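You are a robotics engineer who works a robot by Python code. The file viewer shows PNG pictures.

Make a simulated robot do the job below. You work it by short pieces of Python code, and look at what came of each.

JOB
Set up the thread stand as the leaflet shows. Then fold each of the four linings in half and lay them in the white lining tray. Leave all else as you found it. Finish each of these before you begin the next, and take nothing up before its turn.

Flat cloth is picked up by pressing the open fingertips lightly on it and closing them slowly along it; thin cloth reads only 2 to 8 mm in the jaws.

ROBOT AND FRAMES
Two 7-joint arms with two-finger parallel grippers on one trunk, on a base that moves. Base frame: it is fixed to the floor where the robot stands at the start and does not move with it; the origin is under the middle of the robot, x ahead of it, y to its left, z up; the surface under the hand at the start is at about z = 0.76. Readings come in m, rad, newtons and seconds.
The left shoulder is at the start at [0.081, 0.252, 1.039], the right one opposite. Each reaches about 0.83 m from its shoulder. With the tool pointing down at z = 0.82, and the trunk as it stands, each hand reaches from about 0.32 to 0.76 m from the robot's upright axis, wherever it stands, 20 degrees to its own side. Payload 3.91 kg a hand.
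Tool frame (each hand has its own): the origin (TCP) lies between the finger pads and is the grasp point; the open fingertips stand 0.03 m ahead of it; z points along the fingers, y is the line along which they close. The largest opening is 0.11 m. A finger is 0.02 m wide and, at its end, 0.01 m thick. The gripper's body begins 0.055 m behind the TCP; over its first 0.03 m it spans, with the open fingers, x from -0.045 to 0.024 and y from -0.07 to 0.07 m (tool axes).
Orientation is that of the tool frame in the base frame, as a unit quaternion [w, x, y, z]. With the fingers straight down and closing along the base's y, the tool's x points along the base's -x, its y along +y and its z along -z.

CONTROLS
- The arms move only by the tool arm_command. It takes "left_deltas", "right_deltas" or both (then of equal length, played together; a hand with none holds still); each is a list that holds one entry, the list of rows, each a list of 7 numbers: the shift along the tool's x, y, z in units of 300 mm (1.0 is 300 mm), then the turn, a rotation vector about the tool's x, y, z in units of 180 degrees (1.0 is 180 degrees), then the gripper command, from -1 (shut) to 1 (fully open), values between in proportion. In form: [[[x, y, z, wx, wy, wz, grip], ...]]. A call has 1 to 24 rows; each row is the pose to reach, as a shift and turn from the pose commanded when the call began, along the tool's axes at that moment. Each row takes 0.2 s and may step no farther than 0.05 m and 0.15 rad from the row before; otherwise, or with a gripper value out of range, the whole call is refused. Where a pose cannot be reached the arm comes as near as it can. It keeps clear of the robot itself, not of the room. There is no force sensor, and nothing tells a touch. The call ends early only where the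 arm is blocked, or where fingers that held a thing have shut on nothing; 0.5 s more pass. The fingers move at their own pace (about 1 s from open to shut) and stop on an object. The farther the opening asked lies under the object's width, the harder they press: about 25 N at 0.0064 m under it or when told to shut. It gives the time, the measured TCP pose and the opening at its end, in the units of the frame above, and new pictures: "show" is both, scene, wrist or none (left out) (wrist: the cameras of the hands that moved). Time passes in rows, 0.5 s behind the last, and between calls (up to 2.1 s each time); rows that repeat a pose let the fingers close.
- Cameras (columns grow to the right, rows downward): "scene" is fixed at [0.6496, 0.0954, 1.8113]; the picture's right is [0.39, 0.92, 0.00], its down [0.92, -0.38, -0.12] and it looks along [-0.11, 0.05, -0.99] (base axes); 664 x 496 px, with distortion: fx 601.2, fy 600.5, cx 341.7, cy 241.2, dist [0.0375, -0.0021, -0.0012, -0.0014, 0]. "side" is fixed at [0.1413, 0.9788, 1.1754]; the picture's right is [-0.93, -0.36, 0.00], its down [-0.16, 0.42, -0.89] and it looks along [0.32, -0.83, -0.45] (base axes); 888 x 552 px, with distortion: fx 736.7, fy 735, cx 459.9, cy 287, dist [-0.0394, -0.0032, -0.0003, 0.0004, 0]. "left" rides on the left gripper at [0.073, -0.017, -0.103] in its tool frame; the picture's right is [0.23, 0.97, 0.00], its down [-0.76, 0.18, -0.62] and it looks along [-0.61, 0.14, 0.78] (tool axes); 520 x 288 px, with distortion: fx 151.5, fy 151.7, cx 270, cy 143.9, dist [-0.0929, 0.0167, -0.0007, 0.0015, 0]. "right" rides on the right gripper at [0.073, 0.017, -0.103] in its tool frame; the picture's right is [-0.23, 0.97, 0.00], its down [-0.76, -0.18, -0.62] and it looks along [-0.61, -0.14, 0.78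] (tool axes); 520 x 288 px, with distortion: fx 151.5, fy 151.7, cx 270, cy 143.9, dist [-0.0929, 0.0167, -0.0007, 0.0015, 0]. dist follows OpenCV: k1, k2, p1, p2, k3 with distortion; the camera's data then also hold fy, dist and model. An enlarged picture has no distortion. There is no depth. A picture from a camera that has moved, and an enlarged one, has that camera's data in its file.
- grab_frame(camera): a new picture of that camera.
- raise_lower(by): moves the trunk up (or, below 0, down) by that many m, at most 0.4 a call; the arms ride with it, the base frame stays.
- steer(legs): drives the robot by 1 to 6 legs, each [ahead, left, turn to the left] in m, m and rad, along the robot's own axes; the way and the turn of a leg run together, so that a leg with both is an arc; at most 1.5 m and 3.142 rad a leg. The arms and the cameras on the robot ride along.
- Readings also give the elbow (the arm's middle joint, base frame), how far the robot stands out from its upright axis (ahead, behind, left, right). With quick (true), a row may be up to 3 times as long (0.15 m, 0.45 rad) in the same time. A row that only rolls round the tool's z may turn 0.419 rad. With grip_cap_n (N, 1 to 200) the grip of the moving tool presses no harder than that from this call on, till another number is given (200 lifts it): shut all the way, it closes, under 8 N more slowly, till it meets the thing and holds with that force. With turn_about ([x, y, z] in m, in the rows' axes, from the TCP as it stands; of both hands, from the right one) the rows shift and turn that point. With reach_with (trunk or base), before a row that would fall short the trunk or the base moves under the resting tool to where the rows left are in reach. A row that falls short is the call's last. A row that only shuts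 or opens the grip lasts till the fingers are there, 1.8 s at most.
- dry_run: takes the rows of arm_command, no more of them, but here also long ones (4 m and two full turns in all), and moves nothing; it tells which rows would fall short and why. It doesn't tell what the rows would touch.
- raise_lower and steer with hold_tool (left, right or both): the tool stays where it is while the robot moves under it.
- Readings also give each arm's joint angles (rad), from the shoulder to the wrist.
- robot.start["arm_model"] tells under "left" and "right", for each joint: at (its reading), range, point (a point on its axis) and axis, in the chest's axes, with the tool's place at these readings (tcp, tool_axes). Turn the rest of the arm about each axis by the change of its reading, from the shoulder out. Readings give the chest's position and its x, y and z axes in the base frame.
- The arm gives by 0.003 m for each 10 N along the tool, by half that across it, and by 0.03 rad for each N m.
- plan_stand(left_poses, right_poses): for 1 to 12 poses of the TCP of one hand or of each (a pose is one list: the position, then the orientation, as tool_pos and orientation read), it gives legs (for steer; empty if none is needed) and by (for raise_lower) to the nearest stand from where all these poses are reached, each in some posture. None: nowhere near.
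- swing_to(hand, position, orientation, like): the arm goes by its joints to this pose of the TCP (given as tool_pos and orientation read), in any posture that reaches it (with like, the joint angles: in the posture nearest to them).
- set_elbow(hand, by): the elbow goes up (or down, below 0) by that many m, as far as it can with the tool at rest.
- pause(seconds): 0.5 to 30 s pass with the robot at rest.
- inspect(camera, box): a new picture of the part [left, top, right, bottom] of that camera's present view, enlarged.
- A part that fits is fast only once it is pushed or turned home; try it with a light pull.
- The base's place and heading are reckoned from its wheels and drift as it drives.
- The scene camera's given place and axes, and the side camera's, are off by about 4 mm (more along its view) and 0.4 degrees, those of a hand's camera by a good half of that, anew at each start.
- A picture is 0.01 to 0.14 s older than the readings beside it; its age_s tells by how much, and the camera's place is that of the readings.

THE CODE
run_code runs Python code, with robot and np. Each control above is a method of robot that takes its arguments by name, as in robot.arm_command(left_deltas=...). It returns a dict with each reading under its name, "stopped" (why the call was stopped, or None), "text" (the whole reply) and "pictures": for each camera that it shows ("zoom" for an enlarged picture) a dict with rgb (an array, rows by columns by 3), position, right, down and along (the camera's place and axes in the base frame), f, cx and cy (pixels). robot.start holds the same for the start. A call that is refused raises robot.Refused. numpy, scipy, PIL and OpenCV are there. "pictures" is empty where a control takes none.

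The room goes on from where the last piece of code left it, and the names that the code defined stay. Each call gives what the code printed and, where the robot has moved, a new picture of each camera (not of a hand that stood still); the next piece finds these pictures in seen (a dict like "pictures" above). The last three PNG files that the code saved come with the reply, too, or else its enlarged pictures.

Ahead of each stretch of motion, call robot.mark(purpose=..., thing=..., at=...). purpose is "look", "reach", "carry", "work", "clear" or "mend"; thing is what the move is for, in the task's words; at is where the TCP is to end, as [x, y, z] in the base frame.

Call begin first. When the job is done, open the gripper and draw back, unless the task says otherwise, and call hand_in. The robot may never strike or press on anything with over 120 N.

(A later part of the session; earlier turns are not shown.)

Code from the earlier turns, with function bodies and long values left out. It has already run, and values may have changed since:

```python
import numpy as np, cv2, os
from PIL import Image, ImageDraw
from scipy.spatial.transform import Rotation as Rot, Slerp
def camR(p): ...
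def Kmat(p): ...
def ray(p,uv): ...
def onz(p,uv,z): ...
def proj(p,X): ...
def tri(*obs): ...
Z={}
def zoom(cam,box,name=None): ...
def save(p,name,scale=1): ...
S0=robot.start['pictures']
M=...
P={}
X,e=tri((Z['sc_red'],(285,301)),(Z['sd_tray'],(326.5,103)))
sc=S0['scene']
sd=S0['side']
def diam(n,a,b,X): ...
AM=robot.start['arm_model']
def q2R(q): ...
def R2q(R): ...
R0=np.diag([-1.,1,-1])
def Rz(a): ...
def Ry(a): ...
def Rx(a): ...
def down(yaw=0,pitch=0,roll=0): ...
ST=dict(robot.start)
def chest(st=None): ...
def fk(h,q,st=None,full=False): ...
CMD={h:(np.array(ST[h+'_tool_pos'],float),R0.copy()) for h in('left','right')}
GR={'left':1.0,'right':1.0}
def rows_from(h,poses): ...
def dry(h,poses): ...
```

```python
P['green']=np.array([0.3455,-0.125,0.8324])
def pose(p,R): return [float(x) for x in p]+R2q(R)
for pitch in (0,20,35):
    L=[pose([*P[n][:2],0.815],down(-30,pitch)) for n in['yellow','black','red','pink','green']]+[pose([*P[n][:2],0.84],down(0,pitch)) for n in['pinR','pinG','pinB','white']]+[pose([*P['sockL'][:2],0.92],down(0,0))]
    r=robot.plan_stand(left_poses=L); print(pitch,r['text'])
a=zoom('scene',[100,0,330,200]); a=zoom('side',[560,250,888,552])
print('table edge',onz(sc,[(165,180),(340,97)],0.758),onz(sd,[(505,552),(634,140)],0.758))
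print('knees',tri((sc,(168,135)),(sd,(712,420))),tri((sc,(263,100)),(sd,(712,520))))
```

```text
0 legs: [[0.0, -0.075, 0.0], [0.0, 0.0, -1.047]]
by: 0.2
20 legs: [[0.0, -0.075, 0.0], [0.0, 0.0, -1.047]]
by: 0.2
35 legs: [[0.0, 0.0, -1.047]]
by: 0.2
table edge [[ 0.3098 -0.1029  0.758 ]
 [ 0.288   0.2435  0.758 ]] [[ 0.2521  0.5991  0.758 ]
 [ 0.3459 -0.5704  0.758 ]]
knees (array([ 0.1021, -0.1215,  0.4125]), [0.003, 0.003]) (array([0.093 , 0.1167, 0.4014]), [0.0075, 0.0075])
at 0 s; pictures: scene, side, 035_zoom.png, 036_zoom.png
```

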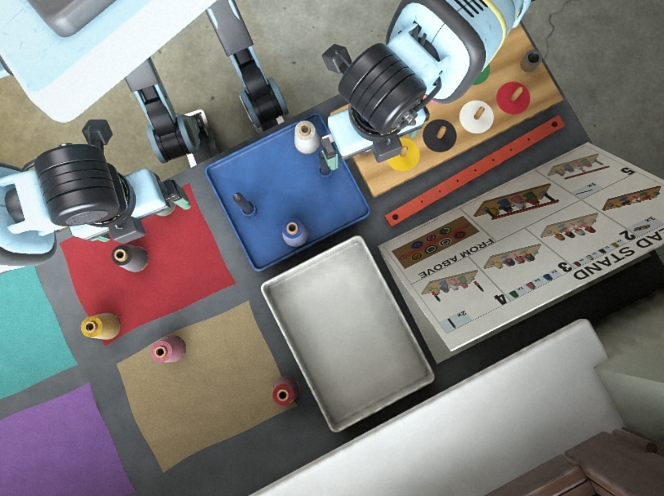

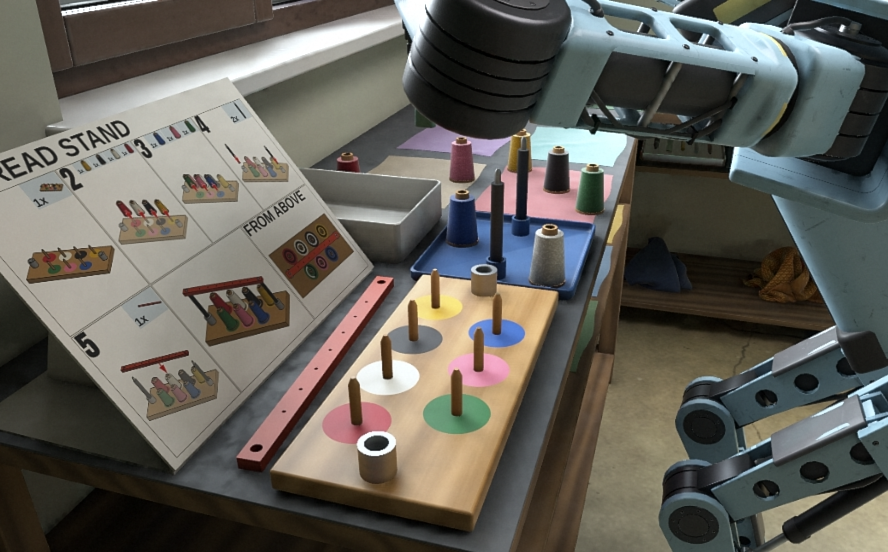

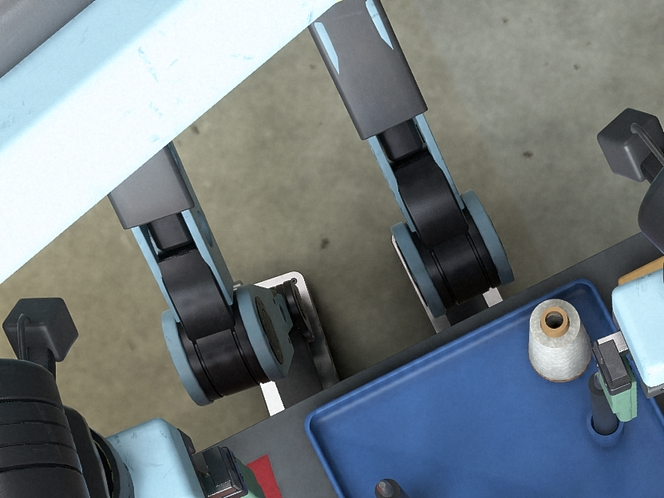

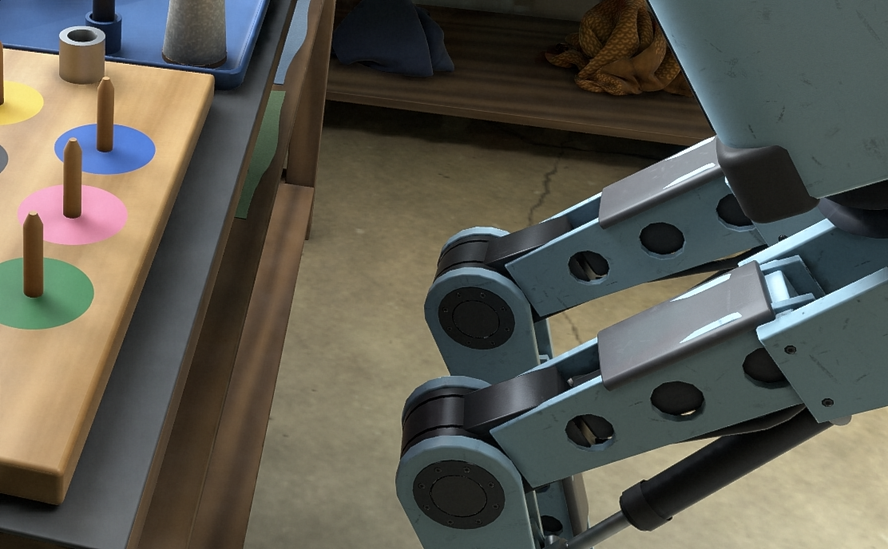

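```python
import time
def rel(b,p,R):
    Rb=Rz(b[2]); return Rb.T@(np.array(p,float)-[b[0],b[1],0])+[0.003,0.0007,0],Rb.T@R
PARK=(np.array([0.36,-0.46,0.99]),R0)
def dry2(b,Lposes,pre=True):
    L=[(*rel(b,p,R),1.) for p,R in Lposes]
    L=[(CMD['left'][0]+[0,0,-0.02],R0,1.)]+L
    Rr=[(*PARK,1.)]*len(L)
    r=robot.dry_run(left_deltas=[rows_from('left',L)],right_deltas=[rows_from('right',Rr)])
    return r['text']
def aim(b,p):
    s=Rz(b[2])@np.array([0.08,0.252,0])+[b[0],b[1],0]
    return np.degrees(np.arctan2(p[1]-s[1],p[0]-s[0]))
t0=time.time()
for b in [(0,-0.2,0),(0.04,-0.18,0),(0,-0.15,-15)]:
    print('== base',b)
    for n in ['yellow','black','red','pink','green','white','blue','pinR','pinG','pinB','sockL','post1','post2']:
        p=P[n]; yaw=aim(b,p)*0.7; pit=25 if not n.startswith(('sock','post')) else 0
        z=p[2]-0.015 if pit else 0.89
        t=dry2(b,[([p[0],p[1],0.95],down(yaw,pit)),([p[0],p[1],z],down(yaw,pit))])
        print(n,round(yaw),t[:170])
print(time.time()-t0)
```

```text
== base (0, -0.2, 0)
yellow -27 every row is in reach
black -26 every row is in reach
red -6 every row is in reach
pink -18 every row is in reach
green -24 left hand would fall short: row 3 (row 3: joint 4 at its end (1 is at the shoulder); short by 0.129 m and 0.0 rad; the last pose is in reach with the trunk moved by 0.05 
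white 15 left hand would fall short: row 2, 3 (row 2: joint 4 at its end (1 is at the shoulder); short by 0.041 m and 0.122 rad; the last pose is in reach with the trunk moved by 
blue 2 every row is in reach
pinR 38 every row is in reach
pinG 41 every row is in reach
pinB 32 every row is in reach
sockL 43 every row is in reach
post1 13 every row is in reach
post2 -4 every row is in reach
== base (0.04, -0.18, 0)
yellow -30 every row is in reach
black -29 every row is in reach
red -7 every row is in reach
pink -21 every row is in reach
green -29 left hand would fall short: row 2, 3 (row 2: joint 4 at its end (1 is at the shoulder); short by 0.04 m and 0.122 rad; the last pose is in reach with the trunk moved by 0
white 15 left hand would fall short: row 2, 3 (row 2: joint 4 at its end (1 is at the shoulder); short by 0.071 m and 0.192 rad; the last pose is in reach with the trunk moved by 
blue 0 every row is in reach
pinR 40 every row is in reach
pinG 43 every row is in reach
pinB 34 every row is in reach
sockL 45 every row is in reach
post1 12 every row is in reach
post2 -7 every row is in reach
== base (0, -0.15, -15)
yellow -31 every row is in reach
black -31 every row is in reach
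red -8 every row is in reach
pink -22 every row is in reach
green -31 left hand would fall short: row 2, 3 (row 2: joint 4 at its end (1 is at the shoulder); short by 0.038 m and 0.122 rad; the last pose is in reach with the trunk moved by 
white 16 left hand would fall short: row 2, 3 (row 2: joint 4 at its end (1 is at the shoulder); short by 0.12 m and 0.314 rad; the last pose is in reach with the trunk moved by 0
blue 0 every row is in reach
pinR 41 every row is in reach
pinG 45 every row is in reach
pinB 36 left hand would fall short: row 2 (row 2: joint 4 at its end (1 is at the shoulder); short by 0.124 m and 0.314 rad; another posture of the arm reaches the last pose; wit
sockL 46 every row is in reach
post1 13 every row is in reach
post2 -8 every row is in reach
11.538679361343384
at 0 s; pictures: scene, side
```

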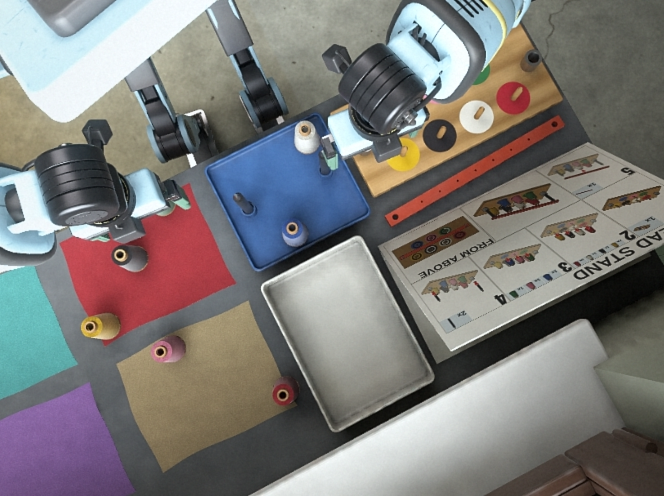

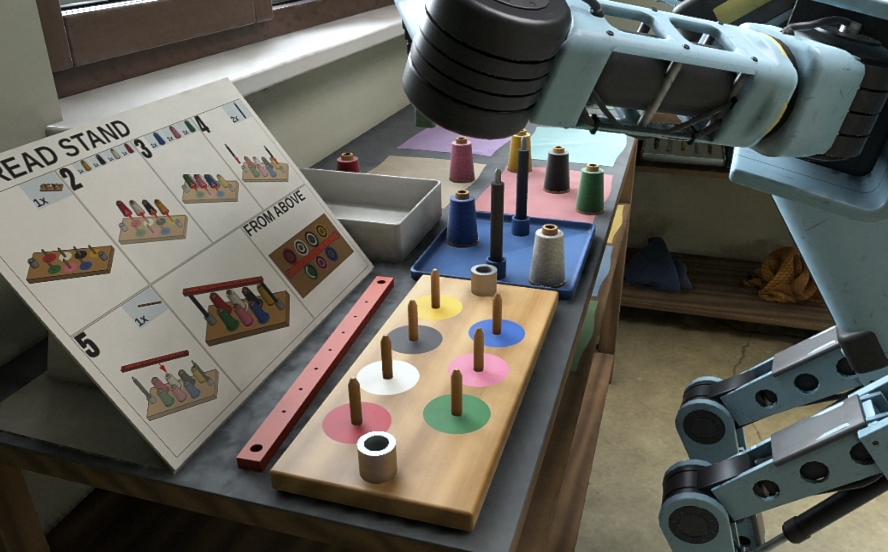

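```python
pr=S0['right']
print('table right end',onz(pr,[(22,121),(100,160),(150,195)],0.758))
print('teal',onz(pr,[(84,107),(150,76),(197,145),(138,159)],0.758))
a=zoom('right',[0,0,200,288]); a=zoom('side',[560,60,888,350])
b=(0,-0.2,0)
for n,yaws,pits in [('red',[-8],[10,15,20]),('green',[-35,-10],[0,10,15]),('white',[20,0],[0,10,15]),('yellow',[-20],[0,10]),('pinR',[20],[0,15]),('pinB',[20],[0,15,25]),('pinY',[20],[0,25])]:
  for yaw in yaws:
    for pit in pits:
        p=P[n]; z=p[2]-0.015 if not n.startswith('pin') else 0.837
        t=dry2(b,[([p[0],p[1],0.94],down(yaw,pit)),([p[0],p[1],z],down(yaw,pit))])
        print(n,yaw,pit,t[:150])
```

```text
table right end [[ 0.3572 -0.8308  0.758 ]
 [ 0.534  -0.7597  0.758 ]
 [ 0.7545 -0.7245  0.758 ]]
teal [[ 0.3669 -0.6122  0.758 ]
 [ 0.355  -0.374   0.758 ]
 [ 0.5589 -0.3678  0.758 ]
 [ 0.5634 -0.6045  0.758 ]]
red -8 10 every row is in reach
red -8 15 every row is in reach
red -8 20 every row is in reach
green -35 0 every row is in reach
green -35 10 every row is in reach
green -35 15 every row is in reach
green -10 0 every row is in reach
green -10 10 every row is in reach
green -10 15 every row is in reach
white 20 0 every row is in reach
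white 20 10 left hand would fall short: row 3 (row 3: joint 4 at its end (1 is at the shoulder); short by 0.08 m and 0.0 rad; the last pose is in reach with the t
white 20 15 left hand would fall short: row 2, 3 (row 2: joint 4 at its end (1 is at the shoulder); short by 0.01 m and 0.017 rad; the last pose is in reach with 
white 0 0 every row is in reach
white 0 10 left hand would fall short: row 3 (row 3: joint 4 at its end (1 is at the shoulder); short by 0.05 m and 0.0 rad; another posture of the arm reaches t
white 0 15 left hand would fall short: row 2, 3 (row 2: joint 4 at its end (1 is at the shoulder); short by 0.005 m and 0.017 rad; the last pose is in reach with
yellow -20 0 every row is in reach
yellow -20 10 every row is in reach
pinR 20 0 every row is in reach
pinR 20 15 every row is in reach
pinB 20 0 every row is in reach
pinB 20 15 every row is in reach
pinB 20 25 every row is in reach
pinY 20 0 every row is in reach
pinY 20 25 every row is in reach
at 0 s; pictures: scene, side, 078_zoom.png, 079_zoom.png
```

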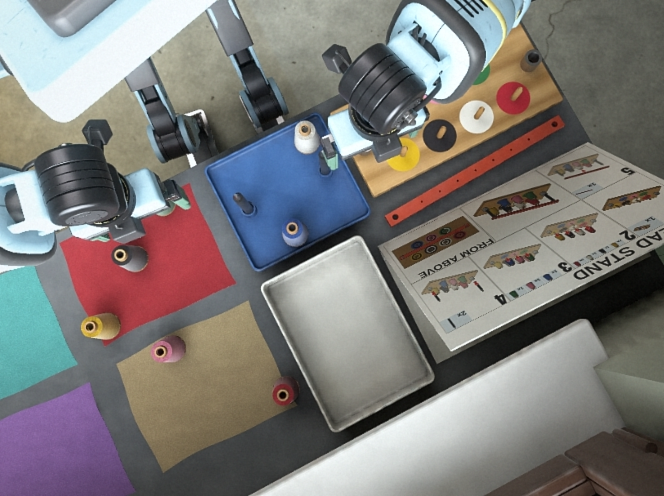

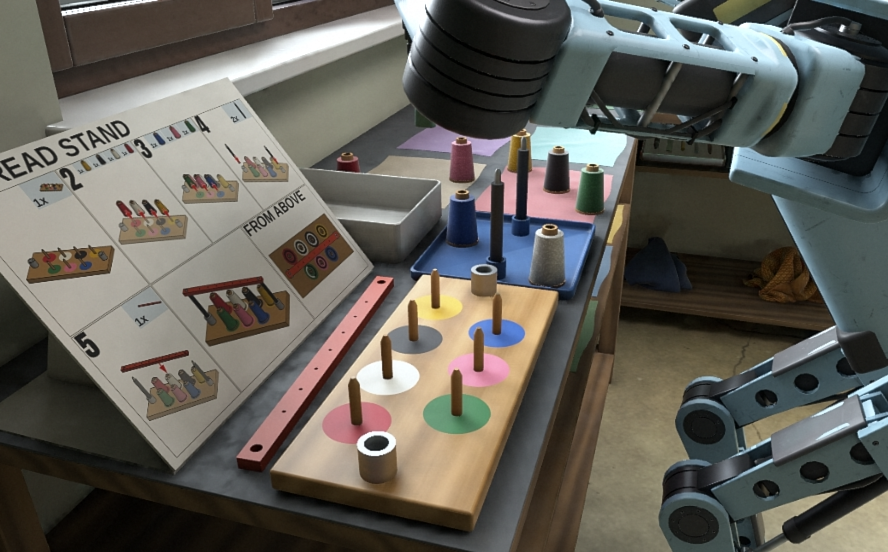

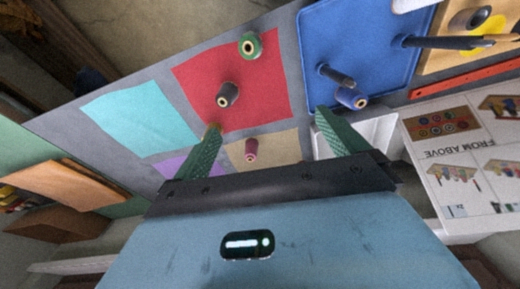

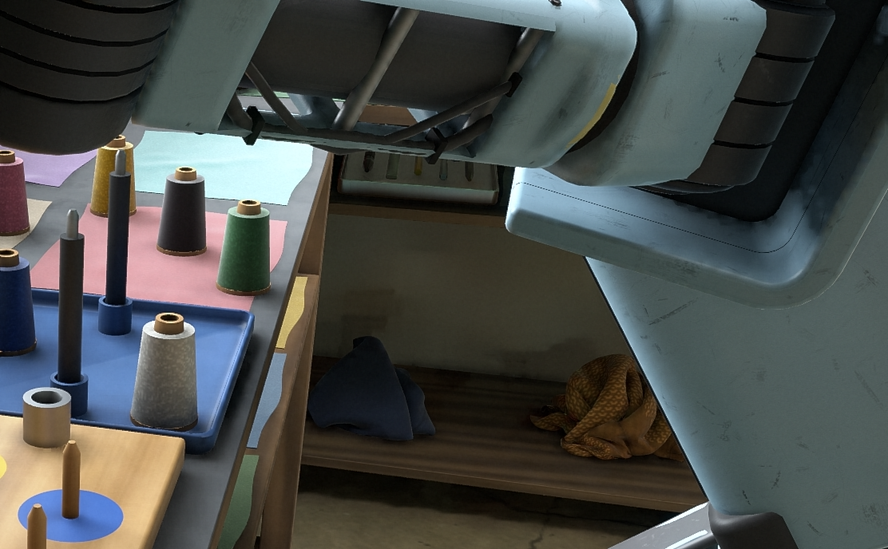

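```python
print('blue bundle',tri((pr,(88,80)),(sd,(660,268))),'orange bundle',tri((pr,(25,25)),(sd,(788,275))))
print('green table edge',onz(pr,[(0,113),(22,125),(140,215)],0.76))
print('shelf edge',[onz(sd,(700,312),z) for z in (0.1,0.15,0.2)])
bar_c=(P['barL']+P['barR'])/2; st_c=(P['sockL']+P['sockR'])/2
print(bar_c,st_c,np.degrees(np.arctan2(*(P['barR']-P['barL'])[[0,1]]*[1,-1])),np.degrees(np.arctan2(*(P['sockR']-P['sockL'])[[0,1]]*[1,-1])))
for yaw in (97.4,-82.6):
    print(yaw,dry2(b,[([*bar_c[:2],0.95],down(yaw/2)),([*bar_c[:2],0.93],down(yaw)),([*bar_c[:2],0.79],down(yaw)),([*bar_c[:2],0.96],down(yaw)),([*st_c[:2],0.96],down(yaw-3)),([*st_c[:2],0.91],down(yaw-3))]))
```

```text
blue bundle (array([ 0.2909, -1.2721,  0.1682]), [0.0229, 0.0229]) orange bundle (array([-0.0538, -1.4077,  0.1196]), [0.0361, 0.0361])
green table edge [[ 0.3305 -0.8404  0.76  ]
 [ 0.3661 -0.8443  0.76  ]
 [ 0.9017 -0.9289  0.76  ]]
shelf edge [array([ 0.1647, -1.12  ,  0.1   ]), array([ 0.1637, -1.0224,  0.15  ]), array([ 0.1626, -0.9248,  0.2   ])]
[0.5069 0.4111 0.7684] [0.3817 0.4084 0.8068] 7.445952421710716 4.433793452945356
97.4 every row is in reach
-82.6 every row is in reach
at 0 s; pictures: scene, side
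```

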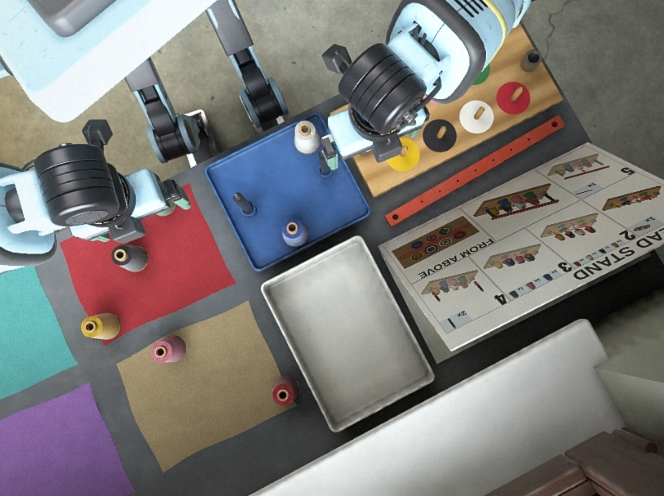

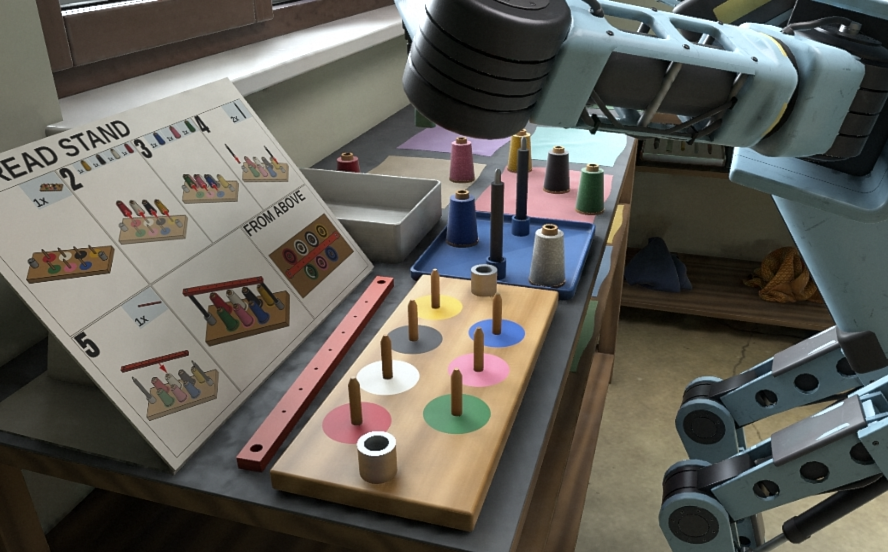

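```python
def upd(r):
    for k,v in r.items():
        if k not in('pictures','text'): ST[k]=v
    return r
S0z={}
for nm,cam,box in [('l0a','left',[270,0,460,120]),('l0b','left',[90,0,280,110]),('r0a','right',[190,10,400,130])]:
    zoom(cam,box,nm)
robot.mark(purpose='reach',thing='yellow thread cone',at=[0.449,0.027,1.015])
r=upd(robot.steer(legs=[[0,-0.2,0]])); print(r['text'])
```

```text
time_s: 2.2
left_tool_pos: [0.4494, 0.0293, 1.0148]
left_orientation: [0.001, 0.0, 1.0, 0.004]
left_width: 0.1099
left_joint angles: [2.374, 0.85, -1.314, 1.97, 1.874, -1.899, 1.192]
left_elbow: [0.3171, 0.287, 1.0988]
right_tool_pos: [0.4173, -0.3116, 0.9929]
right_orientation: [-0.003, 0.006, 1.0, 0.002]
right_width: 0.1099
right_joint angles: [2.367, 0.578, -1.351, 2.016, -1.255, 1.787, -1.639]
right_elbow: [0.3653, -0.606, 1.1069]
trunk travel left (down, up): [-0.301, 0.214]
robot x, y, heading: [0.0014, -0.196, -0.004]
stands out: [0.5, 0.32, 0.55, 0.48]
chest position: [0.0636, -0.1959, 1.0503]
chest axes: [[0.8331, -0.0032, -0.5531], [0.0044, 1.0, 0.0009], [0.5531, -0.0032, 0.8331]]
at 2 s; pictures: scene, right, left, side, 108_zoom.png, 109_zoom.png, 110_zoom.png
```

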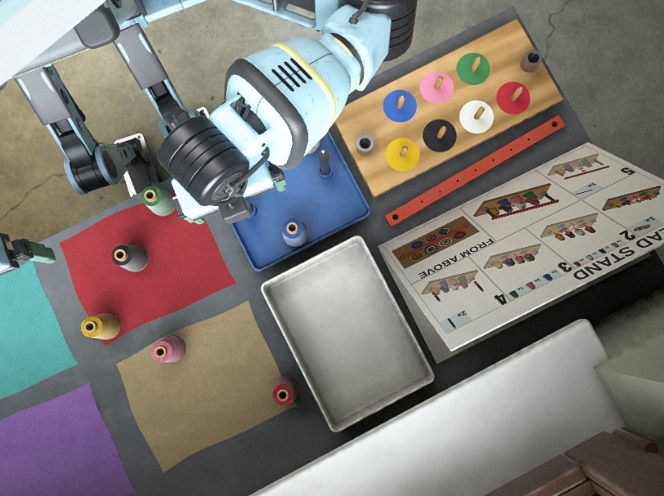

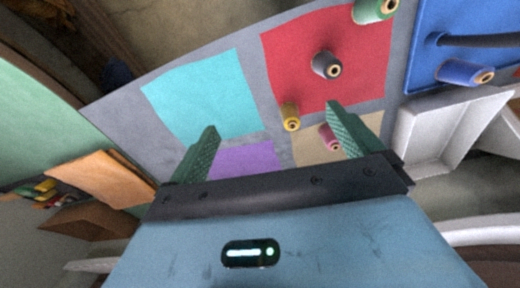

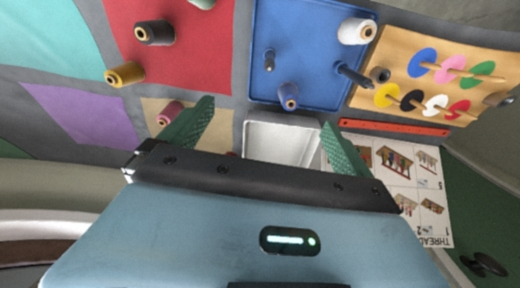

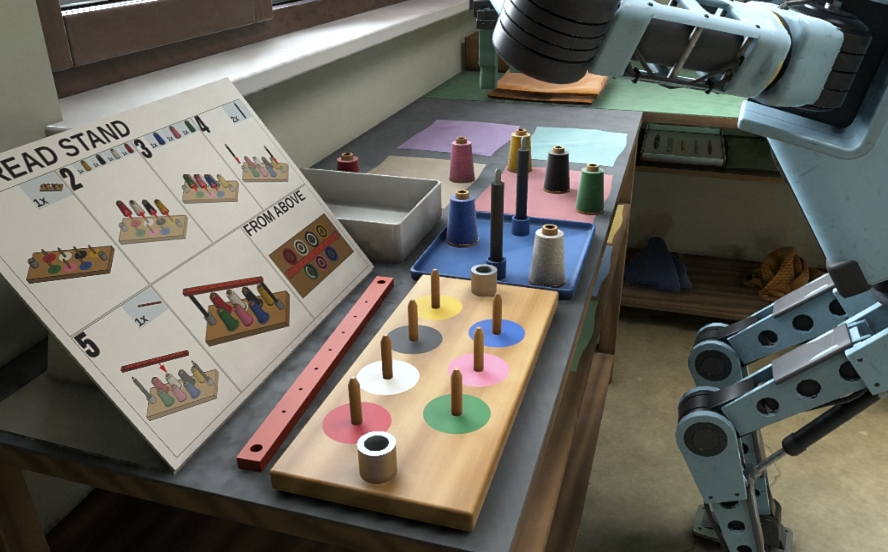

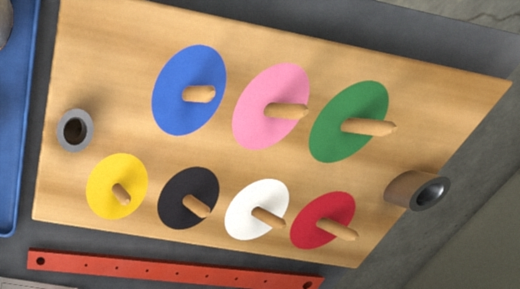

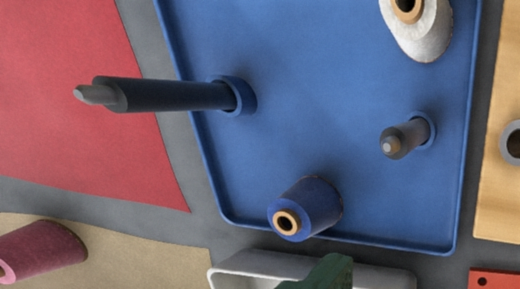

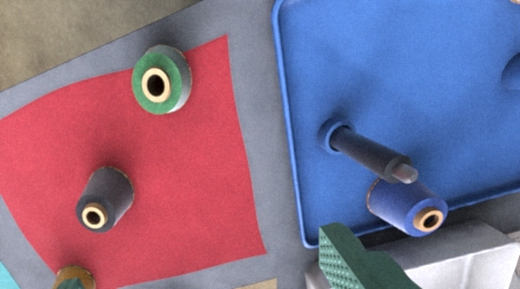

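```python
S1=dict(seen)
a=zoom('scene',[380,45,496,128],'sc_b3')
a=zoom('scene',[305,125,416,228],'sc_b4')
a=zoom('scene',[95,175,206,275],'sc_g')
```

```text
at 2 s; pictures: 113_zoom.png, 114_zoom.png, 115_zoom.png
```

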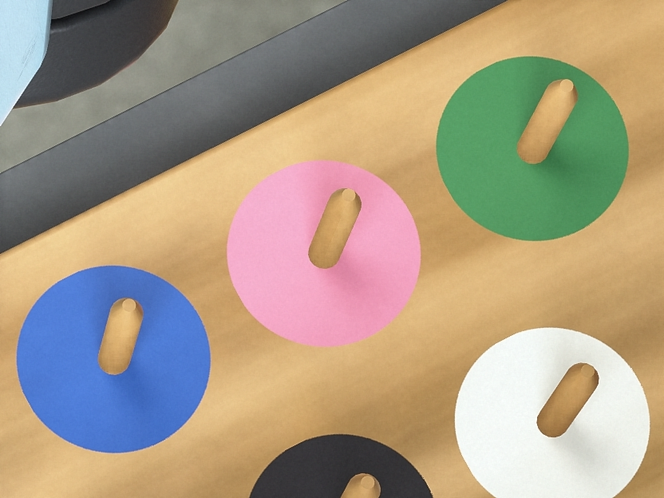

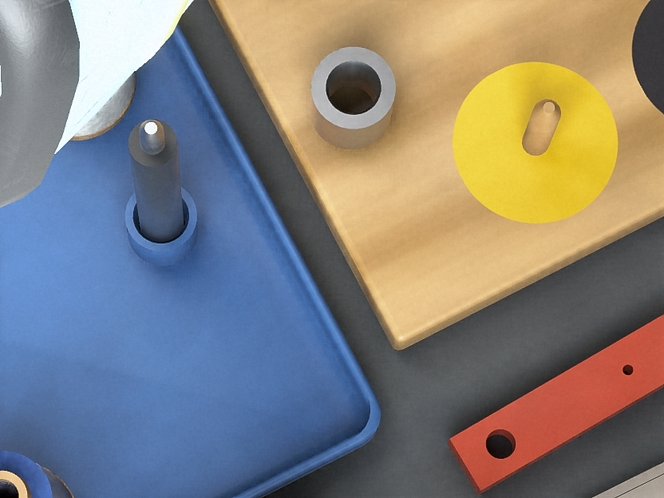

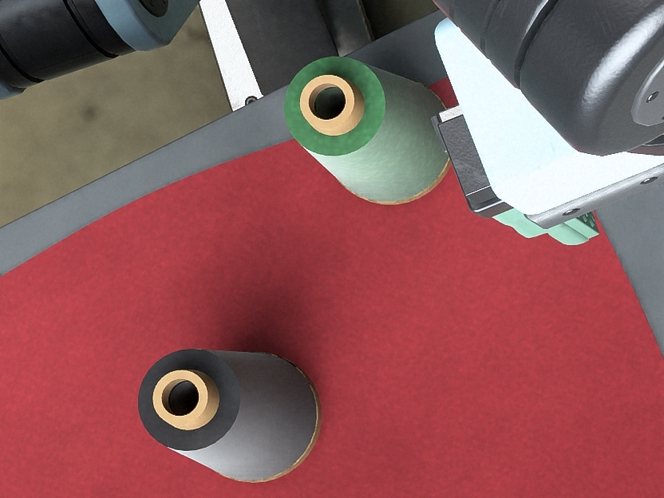

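```python
a=zoom('left',[90,10,220,135],'l1a')
a=zoom('left',[245,10,400,115],'l1b')
a=zoom('side',[380,100,640,200],'sd_cl')
```

```text
at 2 s; pictures: 116_zoom.png, 117_zoom.png, 118_zoom.png
```

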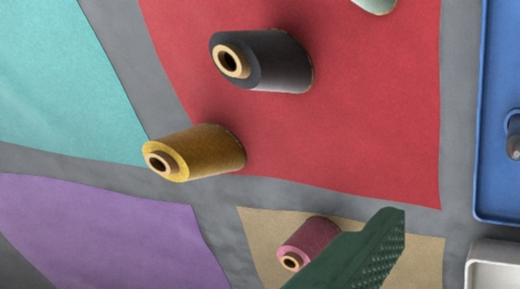

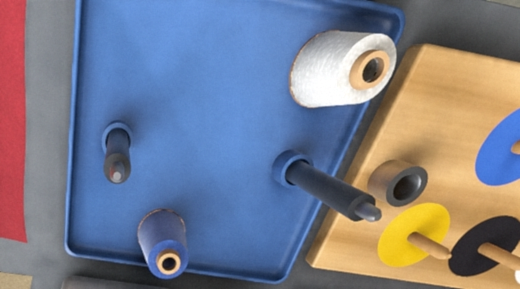

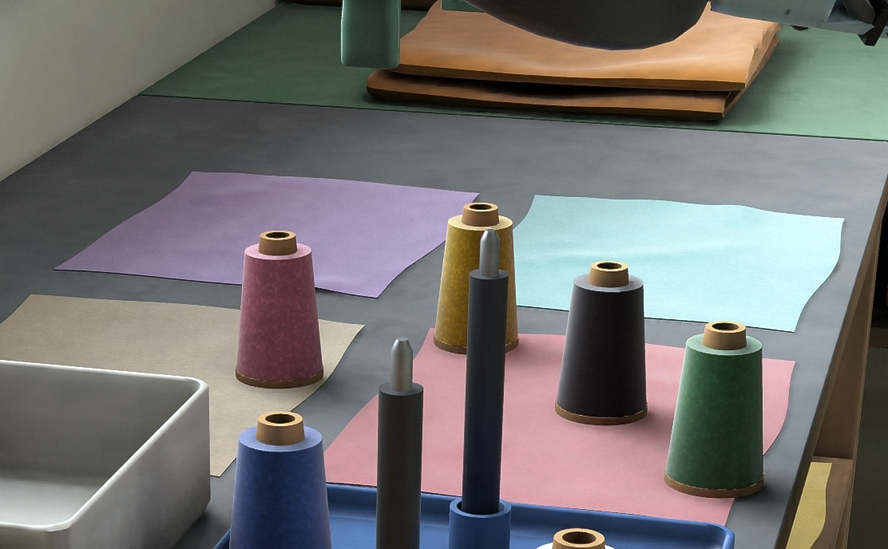

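```python
from scipy.optimize import least_squares
def addobs(k,*o): M.setdefault(k,[]).extend(o)
addobs('pinB',('sc_b3',(128.5,305.5)),('sd_b1',(687.5,155)),('l0a',(213,92)))
addobs('pinP',('sc_b3',(348.5,195.5)),('sd_b1',(601,314)),('l0a',(305,110)))
addobs('pinG',('sc_b3',(566.5,86)),('sd_b2',(748,84)),('l0a',(394,127)))
addobs('sockR',('sc_b4',(353.5,87.5)),('sd_b1',(625.5,44)),('l0a',(75,130)),('l1b',(406,186)))
addobs('barR',('sc_b4',(500.5,444)),('sd_b1',(148,102)),('l0a',(41,261)))
addobs('post1',('sc_b4',(150.5,128)),('sd_t1',(290.5,186)),('l0b',(386,147)),('l1b',(378,214)))
addobs('green',('sc_g',(328,103)),('sd_t1',(742,167)))
addobs('yellow',('sc_c1',(147,338)),('sd_cl',(480.5,207.5)),('l1a',(157,163)))
addobs('black',('l1a',(226.5,62)))
addobs('pink',('l1a',(290,263)))
addobs('blue',('l1b',(168.5,263.5)),('l0b',(284.5,222.5)))
addobs('white',('l1b',(373,70)))
addobs('post2',('l1b',(118,175)),('l0b',(76,93)))
addobs('sockL',('l0a',(430,194)))
addobs('barL',('l0a',(307,285)))
addobs('red',('sc_red',(285,301)),('sd_tray',(326.5,103)))
addobs('redc1',('sc_c1',(202,409)),('sd_t1',(330,170)))
addobs('tanc1',('sc_c1',(244,476)),('sd_t1',(239,165)),('l1a',(236,207)))
addobs('tanc2',('sc_tray',(102,175)),('sd_tray',(737,333)),('l1a',(445,238)))
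P['redc1']=np.array([.5424,-.3012,.758]);P['tanc1']=np.array([.5784,-.2939,.758]);P['tanc2']=np.array([.5643,-.0463,.758])
def group(n):
    if n.startswith('sc'): return 'scene'
    if n.startswith('sd'): return 'side'
    return n[:2] if not '_' in n else n.split('_')[0]
def corr(p,d):
    q=dict(p); Rm=Rot.from_rotvec(d[3:]).as_matrix()
    q['position']=np.array(p['position'])+d[:3]
    for k in('right','down','along'): q[k]=Rm@np.array(p[k])
    return q
SAME=[['pinY','pinK','pinW','pinR','pinB','pinP','pinG'],['discY','discK','discW','discR'],['sockL','sockR'],['barL','barR'],['yellow','black','pink','green','red'],['white','blue'],['post1','post2'],['redc1','tanc1','tanc2']]
def bundle():
    names=list(M); gs=sorted({group(n) for o in M.values() for n,_ in o})
    x0=np.r_[np.concatenate([P[k] for k in names]),np.zeros(6*len(gs))]
    def unpack(x): return {k:x[3*i:3*i+3] for i,k in enumerate(names)},{g:x[3*len(names)+6*i:][:6] for i,g in enumerate(gs)}
    def res(x,show=False):
        X,D=unpack(x);r=[]
        for k in names:
            for n,uv in M[k]:
                p=corr(Z[n],D[group(n)]); c=camR(p)@(X[k]-p['position'])
                e=np.array([p['f']*c[0]/c[2]+p['cx'],p['f']*c[1]/c[2]+p['cy']])-uv
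                if show and np.abs(e).max()>1.6: print(k,n,e)
                r+=list(e/1.0)
        for g in gs:
            s=(0.004,0.005) if g in('scene','side') else (0.004,0.006)
            r+=list(D[g][:3]/s[0])+list(D[g][3:]/s[1])
        for S in SAME:
            z=np.array([X[k][2] for k in S]); r+=list((z-z.mean())/0.0003)
        return np.array(r)
    s=least_squares(res,x0,loss='soft_l1',x_scale=0.001); res(s.x,True)
    return unpack(s.x)
W,D=bundle()
for k in W: print(k,W[k],(W[k]-P[k])*1000)
for g in D: print(g,D[g][:3]*1000,np.degrees(D[g][3:]))
```

```text
post1 l1b [-0.3612  1.7468]
pinY [0.4315 0.3047 0.829 ] [-1.5444  3.2071  2.8283]
pinK [0.4255 0.3782 0.829 ] [-1.7054  3.1035  3.0515]
pinW [0.4195 0.4517 0.8289] [-1.8847  2.9551  3.3204]
pinR [0.4134 0.5253 0.8289] [-2.0855  2.7179  3.5924]
discY [0.4317 0.3045 0.7825] [-1.496   3.1891  3.3049]
discK [0.4255 0.3781 0.7826] [-1.6351  3.0402  3.4604]
discW [0.4194 0.4516 0.7825] [-1.8219  2.8597  3.7958]
discR [0.4132 0.5253 0.7825] [-1.9989  2.6053  4.0724]
sockL [0.367  0.5757 0.8102] [-1.9214  2.4956  3.9848]
barL [0.4831 0.5771 0.7722] [-2.436   2.308   4.3558]
post2 [0.4185 0.0187 0.9064] [-0.9594  3.2759  1.8831]
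post2sh [0.4184 0.0184 0.8884] [-0.9234  3.2859  2.0005]
cup2 [0.4184 0.0186 0.7871] [-0.8068  3.4244  2.6978]
blue [0.4868 0.0774 0.8379] [-1.1564  3.4565  2.5413]
white [0.3408 0.1596 0.838 ] [-0.8836  3.2535  2.4401]
black [ 0.4205 -0.1969  0.8347] [-0.4369  3.2675  2.3969]
pink [ 0.5912 -0.1916  0.8348] [-0.8746  3.6882  2.4238]
cup1 [0.4068 0.1672 0.7869] [-1.0706  3.3249  2.9399]
pinB [0.3491 0.3346 0.8289] [-0.3187  4.0328  2.9174]
pinP [0.343  0.4082 0.8289] [-0.4808  3.998   3.2176]
pinG [0.3368 0.482  0.8288] [-0.5776  3.5484  3.4327]
sockR [0.3944 0.2473 0.8101] [-0.1049  3.7665  2.7552]
barR [0.5276 0.2506 0.7721] [-0.6913  3.1992  3.1219]
post1 [0.4061 0.1679 0.9064] [-0.2916  3.8407  1.8362]
green [ 0.3467 -0.1184  0.8348] [1.2102 6.5971 2.4457]
yellow [ 0.511  -0.2814  0.8347] [-1.5873  3.1491  2.2976]
red [ 0.7297 -0.0369  0.8348] [-1.6822  3.8646  2.9555]
redc1 [ 0.5419 -0.2972  0.761 ] [-0.5055  3.9947  3.0017]
tanc1 [ 0.5779 -0.2898  0.7611] [-0.5264  4.1274  3.0615]
tanc2 [ 0.5632 -0.0427  0.7611] [-1.1394  3.5819  3.0685]
l0 [-0.3138  1.3959 -0.6348] [-0.4694  0.1911 -0.2399]
l1 [ 0.4628 -2.6323  0.0777] [-0.4471  0.3746 -0.2263]
scene [-0.0226  3.4223  1.8998] [-0.0079  0.1296  0.1041]
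side [-0.1244 -1.9044 -1.2198] [-0.0195 -0.1951  0.055 ]
at 2 s; pictures: none, as the robot has not moved
```

```python
from scipy.interpolate import PchipInterpolator, CubicSpline
from scipy.spatial.transform import RotationSpline
def meas(h): return np.array(ST[h+'_tool_pos'],float),q2R(ST[h+'_orientation'])
def sync(*hs):
    for h in hs: CMD[h]=meas(h)
def gw(w): return float(np.clip(2*w/0.11-1,-1,1))
def dense(start,wps,N=400):
    ps=np.array([start[0]]+[w[0] for w in wps],float);Rs=[start[1]]+[w[1] for w in wps]
    d=[max(np.linalg.norm(ps[i+1]-ps[i]),Rot.from_matrix(Rs[i].T@Rs[i+1]).magnitude()*0.15,1e-4) for i in range(len(wps))]
    t=np.r_[0,np.cumsum(np.array(d)**0.75)];u=np.linspace(0,t[-1],N)
    pp=PchipInterpolator(t,ps)(u) if len(ps)>2 else ps[0]+(ps[1]-ps[0])*(u/t[-1])[:,None]
    Rm=Rs[len(Rs)//2]
    rv=np.array([Rot.from_matrix(R@Rm.T).as_rotvec() for R in Rs])
    rr=PchipInterpolator(t,rv)(u) if len(ps)>2 else rv[0]+(rv[1]-rv[0])*(u/t[-1])[:,None]
    return pp,Rot.from_rotvec(rr)*Rot.from_matrix(Rm),u/t[-1],t/t[-1]
def timing(pp,RR,v,w,v0,v1,acc):
    ds=np.linalg.norm(np.diff(pp,axis=0),axis=1);da=(RR[:-1].inv()*RR[1:]).magnitude()
    dl=np.maximum(ds,da*v/w)+1e-9;s=np.r_[0,np.cumsum(dl)];sm=(s[1:]+s[:-1])/2
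    vel=np.minimum(v,np.minimum(np.sqrt(v0**2+2*acc*sm),np.sqrt(v1**2+2*acc*(s[-1]-sm))))
    return np.r_[0,np.cumsum(dl/vel)]
def path(h,wps,g=None,v=0.045,w=0.135,v0=0.012,v1=0.008,acc=0.014,n=None,start=None,gfrom=0.0):
    pp,RR,u,tk=dense(start or CMD[h],wps);T=timing(pp,RR,v,w,v0,v1,acc)
    n=n or max(1,int(np.ceil(T[-1])));out=[]
    sl=Slerp(T,RR)
    for i in range(1,n+1):
        t=min(T[-1]*i/n,T[-1])
        out.append((np.array([np.interp(t,T,pp[:,k]) for k in range(3)]),sl(t).as_matrix(),GR[h] if (g is None or i/n<gfrom) else g))
    return out
def hold(pose,g,n=1): return [(pose[0],pose[1],g)]*n
def run(left=None,right=None,show='none',dryonly=False,verbose=True,**kw):
    seqs={h:list(s) for h,s in(('left',left),('right',right)) if s}
    n=max(len(s) for s in seqs.values())
    for h in seqs: seqs[h]+= [seqs[h][-1]]*(n-len(seqs[h]))
    if dryonly:
        idx=np.unique(np.linspace(0,n-1,min(n,24)).round().astype(int))
        t=robot.dry_run(**{h+'_deltas':[rows_from(h,[s[i] for i in idx])] for h,s in seqs.items()})['text'];print('dry',n,'rows:',t);return t
    k=int(np.ceil(n/24));sz=int(np.ceil(n/k))
    for i in range(0,n,sz):
        a={h+'_deltas':[rows_from(h,s[i:i+sz])] for h,s in seqs.items()}
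        if show!='none' and i+sz>=n: a['show']=show
        r=upd(robot.arm_command(**a,**kw))
        for h,s in seqs.items():
            l=s[i:i+sz][-1];CMD[h]=(np.array(l[0],float),l[1]);GR[h]=l[2]
        if r['stopped'] or 'short' in r['text']:
            print('STOPPED',r['text']); raise RuntimeError('stopped')
    if verbose:
      for h in seqs:
        p,R=meas(h);print(h,'t',r['time_s'],'rows',n,'pos',p,'err mm',np.round((p-CMD[h][0])*1000,1),'rot err deg',np.round(np.degrees(Rot.from_matrix(R@CMD[h][1].T).as_rotvec()),2),'w',r[h+'_width'],'q',r[h+'_joint angles'],'elbow',r[h+'_elbow'])
    return r
def cone_tcp(xy,zbase,R): return np.array([xy[0],xy[1],zbase+0.040])-0.015*R[:,2]
UP=np.array([0,0,1.])
OFF=np.array([0,0.002,0])  # told = world + OFF
sync('left','right')
Rg=down(-20,20); pg=cone_tcp(W['yellow'],0.761,Rg)+OFF
L=path('left',[([0.475,-0.17,0.965],down(-14,14)),(pg+UP*0.07,Rg)],g=gw(0.08))
Rr=path('right',[([0.42,-0.60,0.99],R0)])
t=run(L,Rr,dryonly=True)
if 'every row' in t:
    robot.mark(purpose='reach',thing='yellow thread cone',at=list(pg))
    run(L,Rr)
    a=zoom('left',[170,40,350,170],'l2')
```

```text
dry 10 rows: every row is in reach
left t 4.7 rows 10 pos [ 0.5063 -0.2773  0.8855] err mm [0.1 0.3 0.4] rot err deg [ 0.28  0.07 -0.07] w 0.08 q [2.227, 0.075, -1.574, 1.639, 1.314, -1.454, 1.237] elbow [0.4139, 0.051, 1.0629]
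right t 4.7 rows 10 pos [ 0.4194 -0.5989  0.9904] err mm [-0.6  1.1  0.4] rot err deg [ 0.23  0.11 -0.23] w 0.1099 q [2.346, 1.325, -1.34, 1.991, -1.346, 1.927, -2.429] elbow [0.1841, -0.7629, 1.067]
at 5 s; pictures: scene, right, left, side, 121_zoom.png
```

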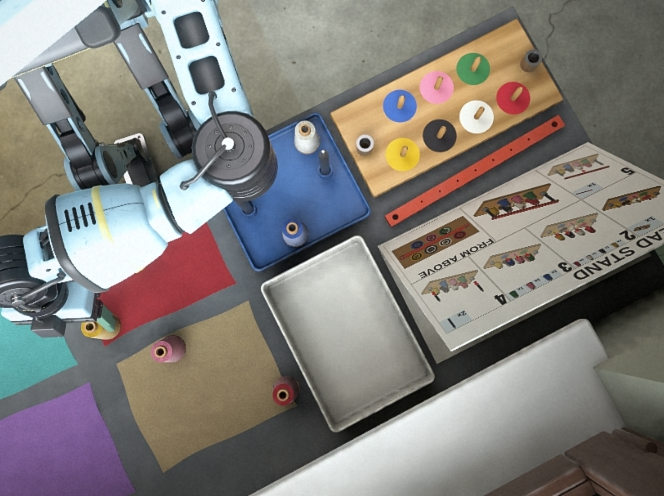

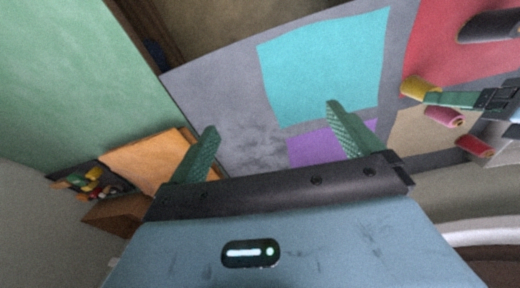

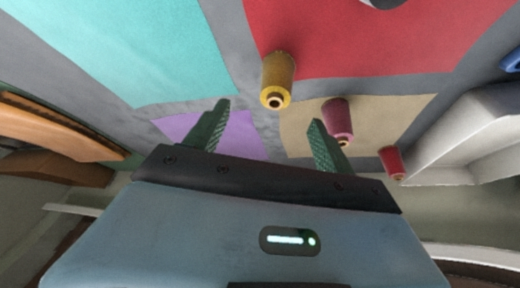

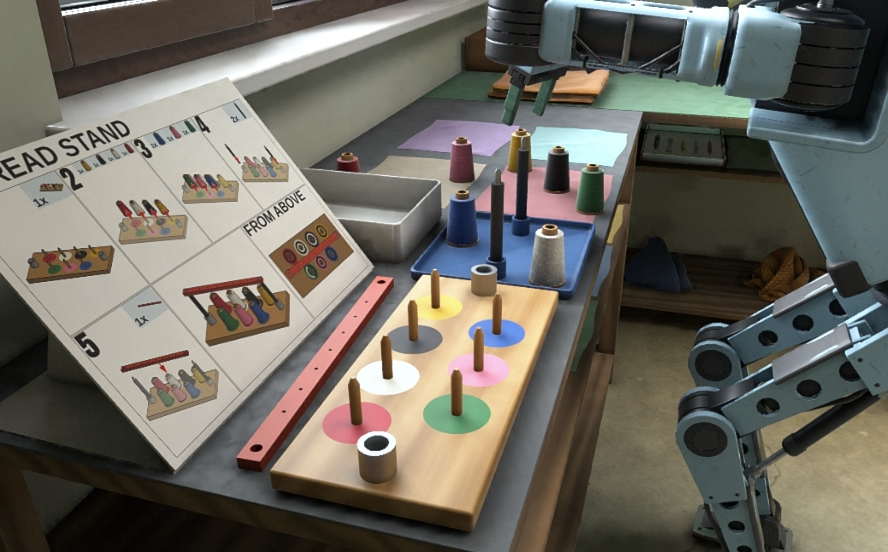

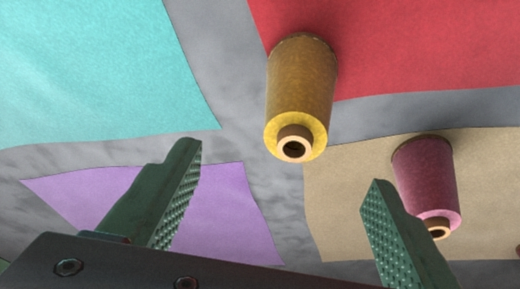

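```python
def overlay(p,polys,name,scale=2):
    im=Image.fromarray(p['rgb']).resize((p['rgb'].shape[1]*scale,p['rgb'].shape[0]*scale),Image.BICUBIC);a=np.array(im)
    for pts,col in polys:
        uv=(np.atleast_2d(proj(p,pts))+0.5)*scale-0.5
        if len(uv)==1: cv2.circle(a,tuple(np.round(uv[0]*16).astype(int)),32,col,-1,cv2.LINE_AA,4)
        else: cv2.polylines(a,[np.round(uv*16).astype(np.int32)],False,col,1,cv2.LINE_AA,4)
    Image.fromarray(a).save(name)
def circ(c,r,ax=(0,0,1),n=48):
    ax=np.array(ax,float);ax/=np.linalg.norm(ax);u=np.cross(ax,[0.3,1,0.1]);u/=np.linalg.norm(u);v=np.cross(ax,u);t=np.linspace(0,2*np.pi,n+1)
    return np.array(c)+r*(np.cos(t)[:,None]*u+np.sin(t)[:,None]*v)
def cone_poly(top,ax=(0,0,1),col=(0,255,255)):
    ax=np.array(ax,float);return [(circ(top,0.009,ax),col),(circ(top,0.006,ax),col),(circ(top-ax*0.008,0.017,ax),col),(circ(top-ax*0.0735,0.0232,ax),col)]
def fing_poly(h,w=None,col=(255,0,255)):
    p,R=meas(h);w=ST[h+'_width'] if w is None else w;o=[]
    for s in(-1,1):
        q=np.array([[.01,s*w/2,0],[.01,s*w/2,.03],[-.01,s*w/2,.03],[-.01,s*w/2,0]]);o.append((q@R.T+p,col))
        q=np.array([[.01,s*w/2,.03],[.01,s*(w/2+.01),.03]]);o.append((q@R.T+p,col))
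    return o
p=Z['l2']
print('yellow by hand cam',onz(p,(294.5,149),0.8348),W['yellow'])
print('pink',onz(p,(437,233),0.8348),W['pink'])
overlay(p,cone_poly(W['yellow'])+cone_poly(W['pink'])+fing_poly('left'),'ov.png')
a=zoom('side',[470,60,590,175],'sd_f'); overlay(corr(a,D['side']),cone_poly(W['yellow'])+fing_poly('left'),'ov2.png',1)
a=zoom('left',[195,85,345,145],'l2_f'); overlay(a,fing_poly('left'),'ov3.png')
```

```text
yellow by hand cam [ 0.5158 -0.2763  0.8348] [ 0.511  -0.2814  0.8347]
pink [ 0.5991 -0.185   0.8348] [ 0.5912 -0.1916  0.8348]
at 5 s; pictures: ov.png, ov2.png, ov3.png
```

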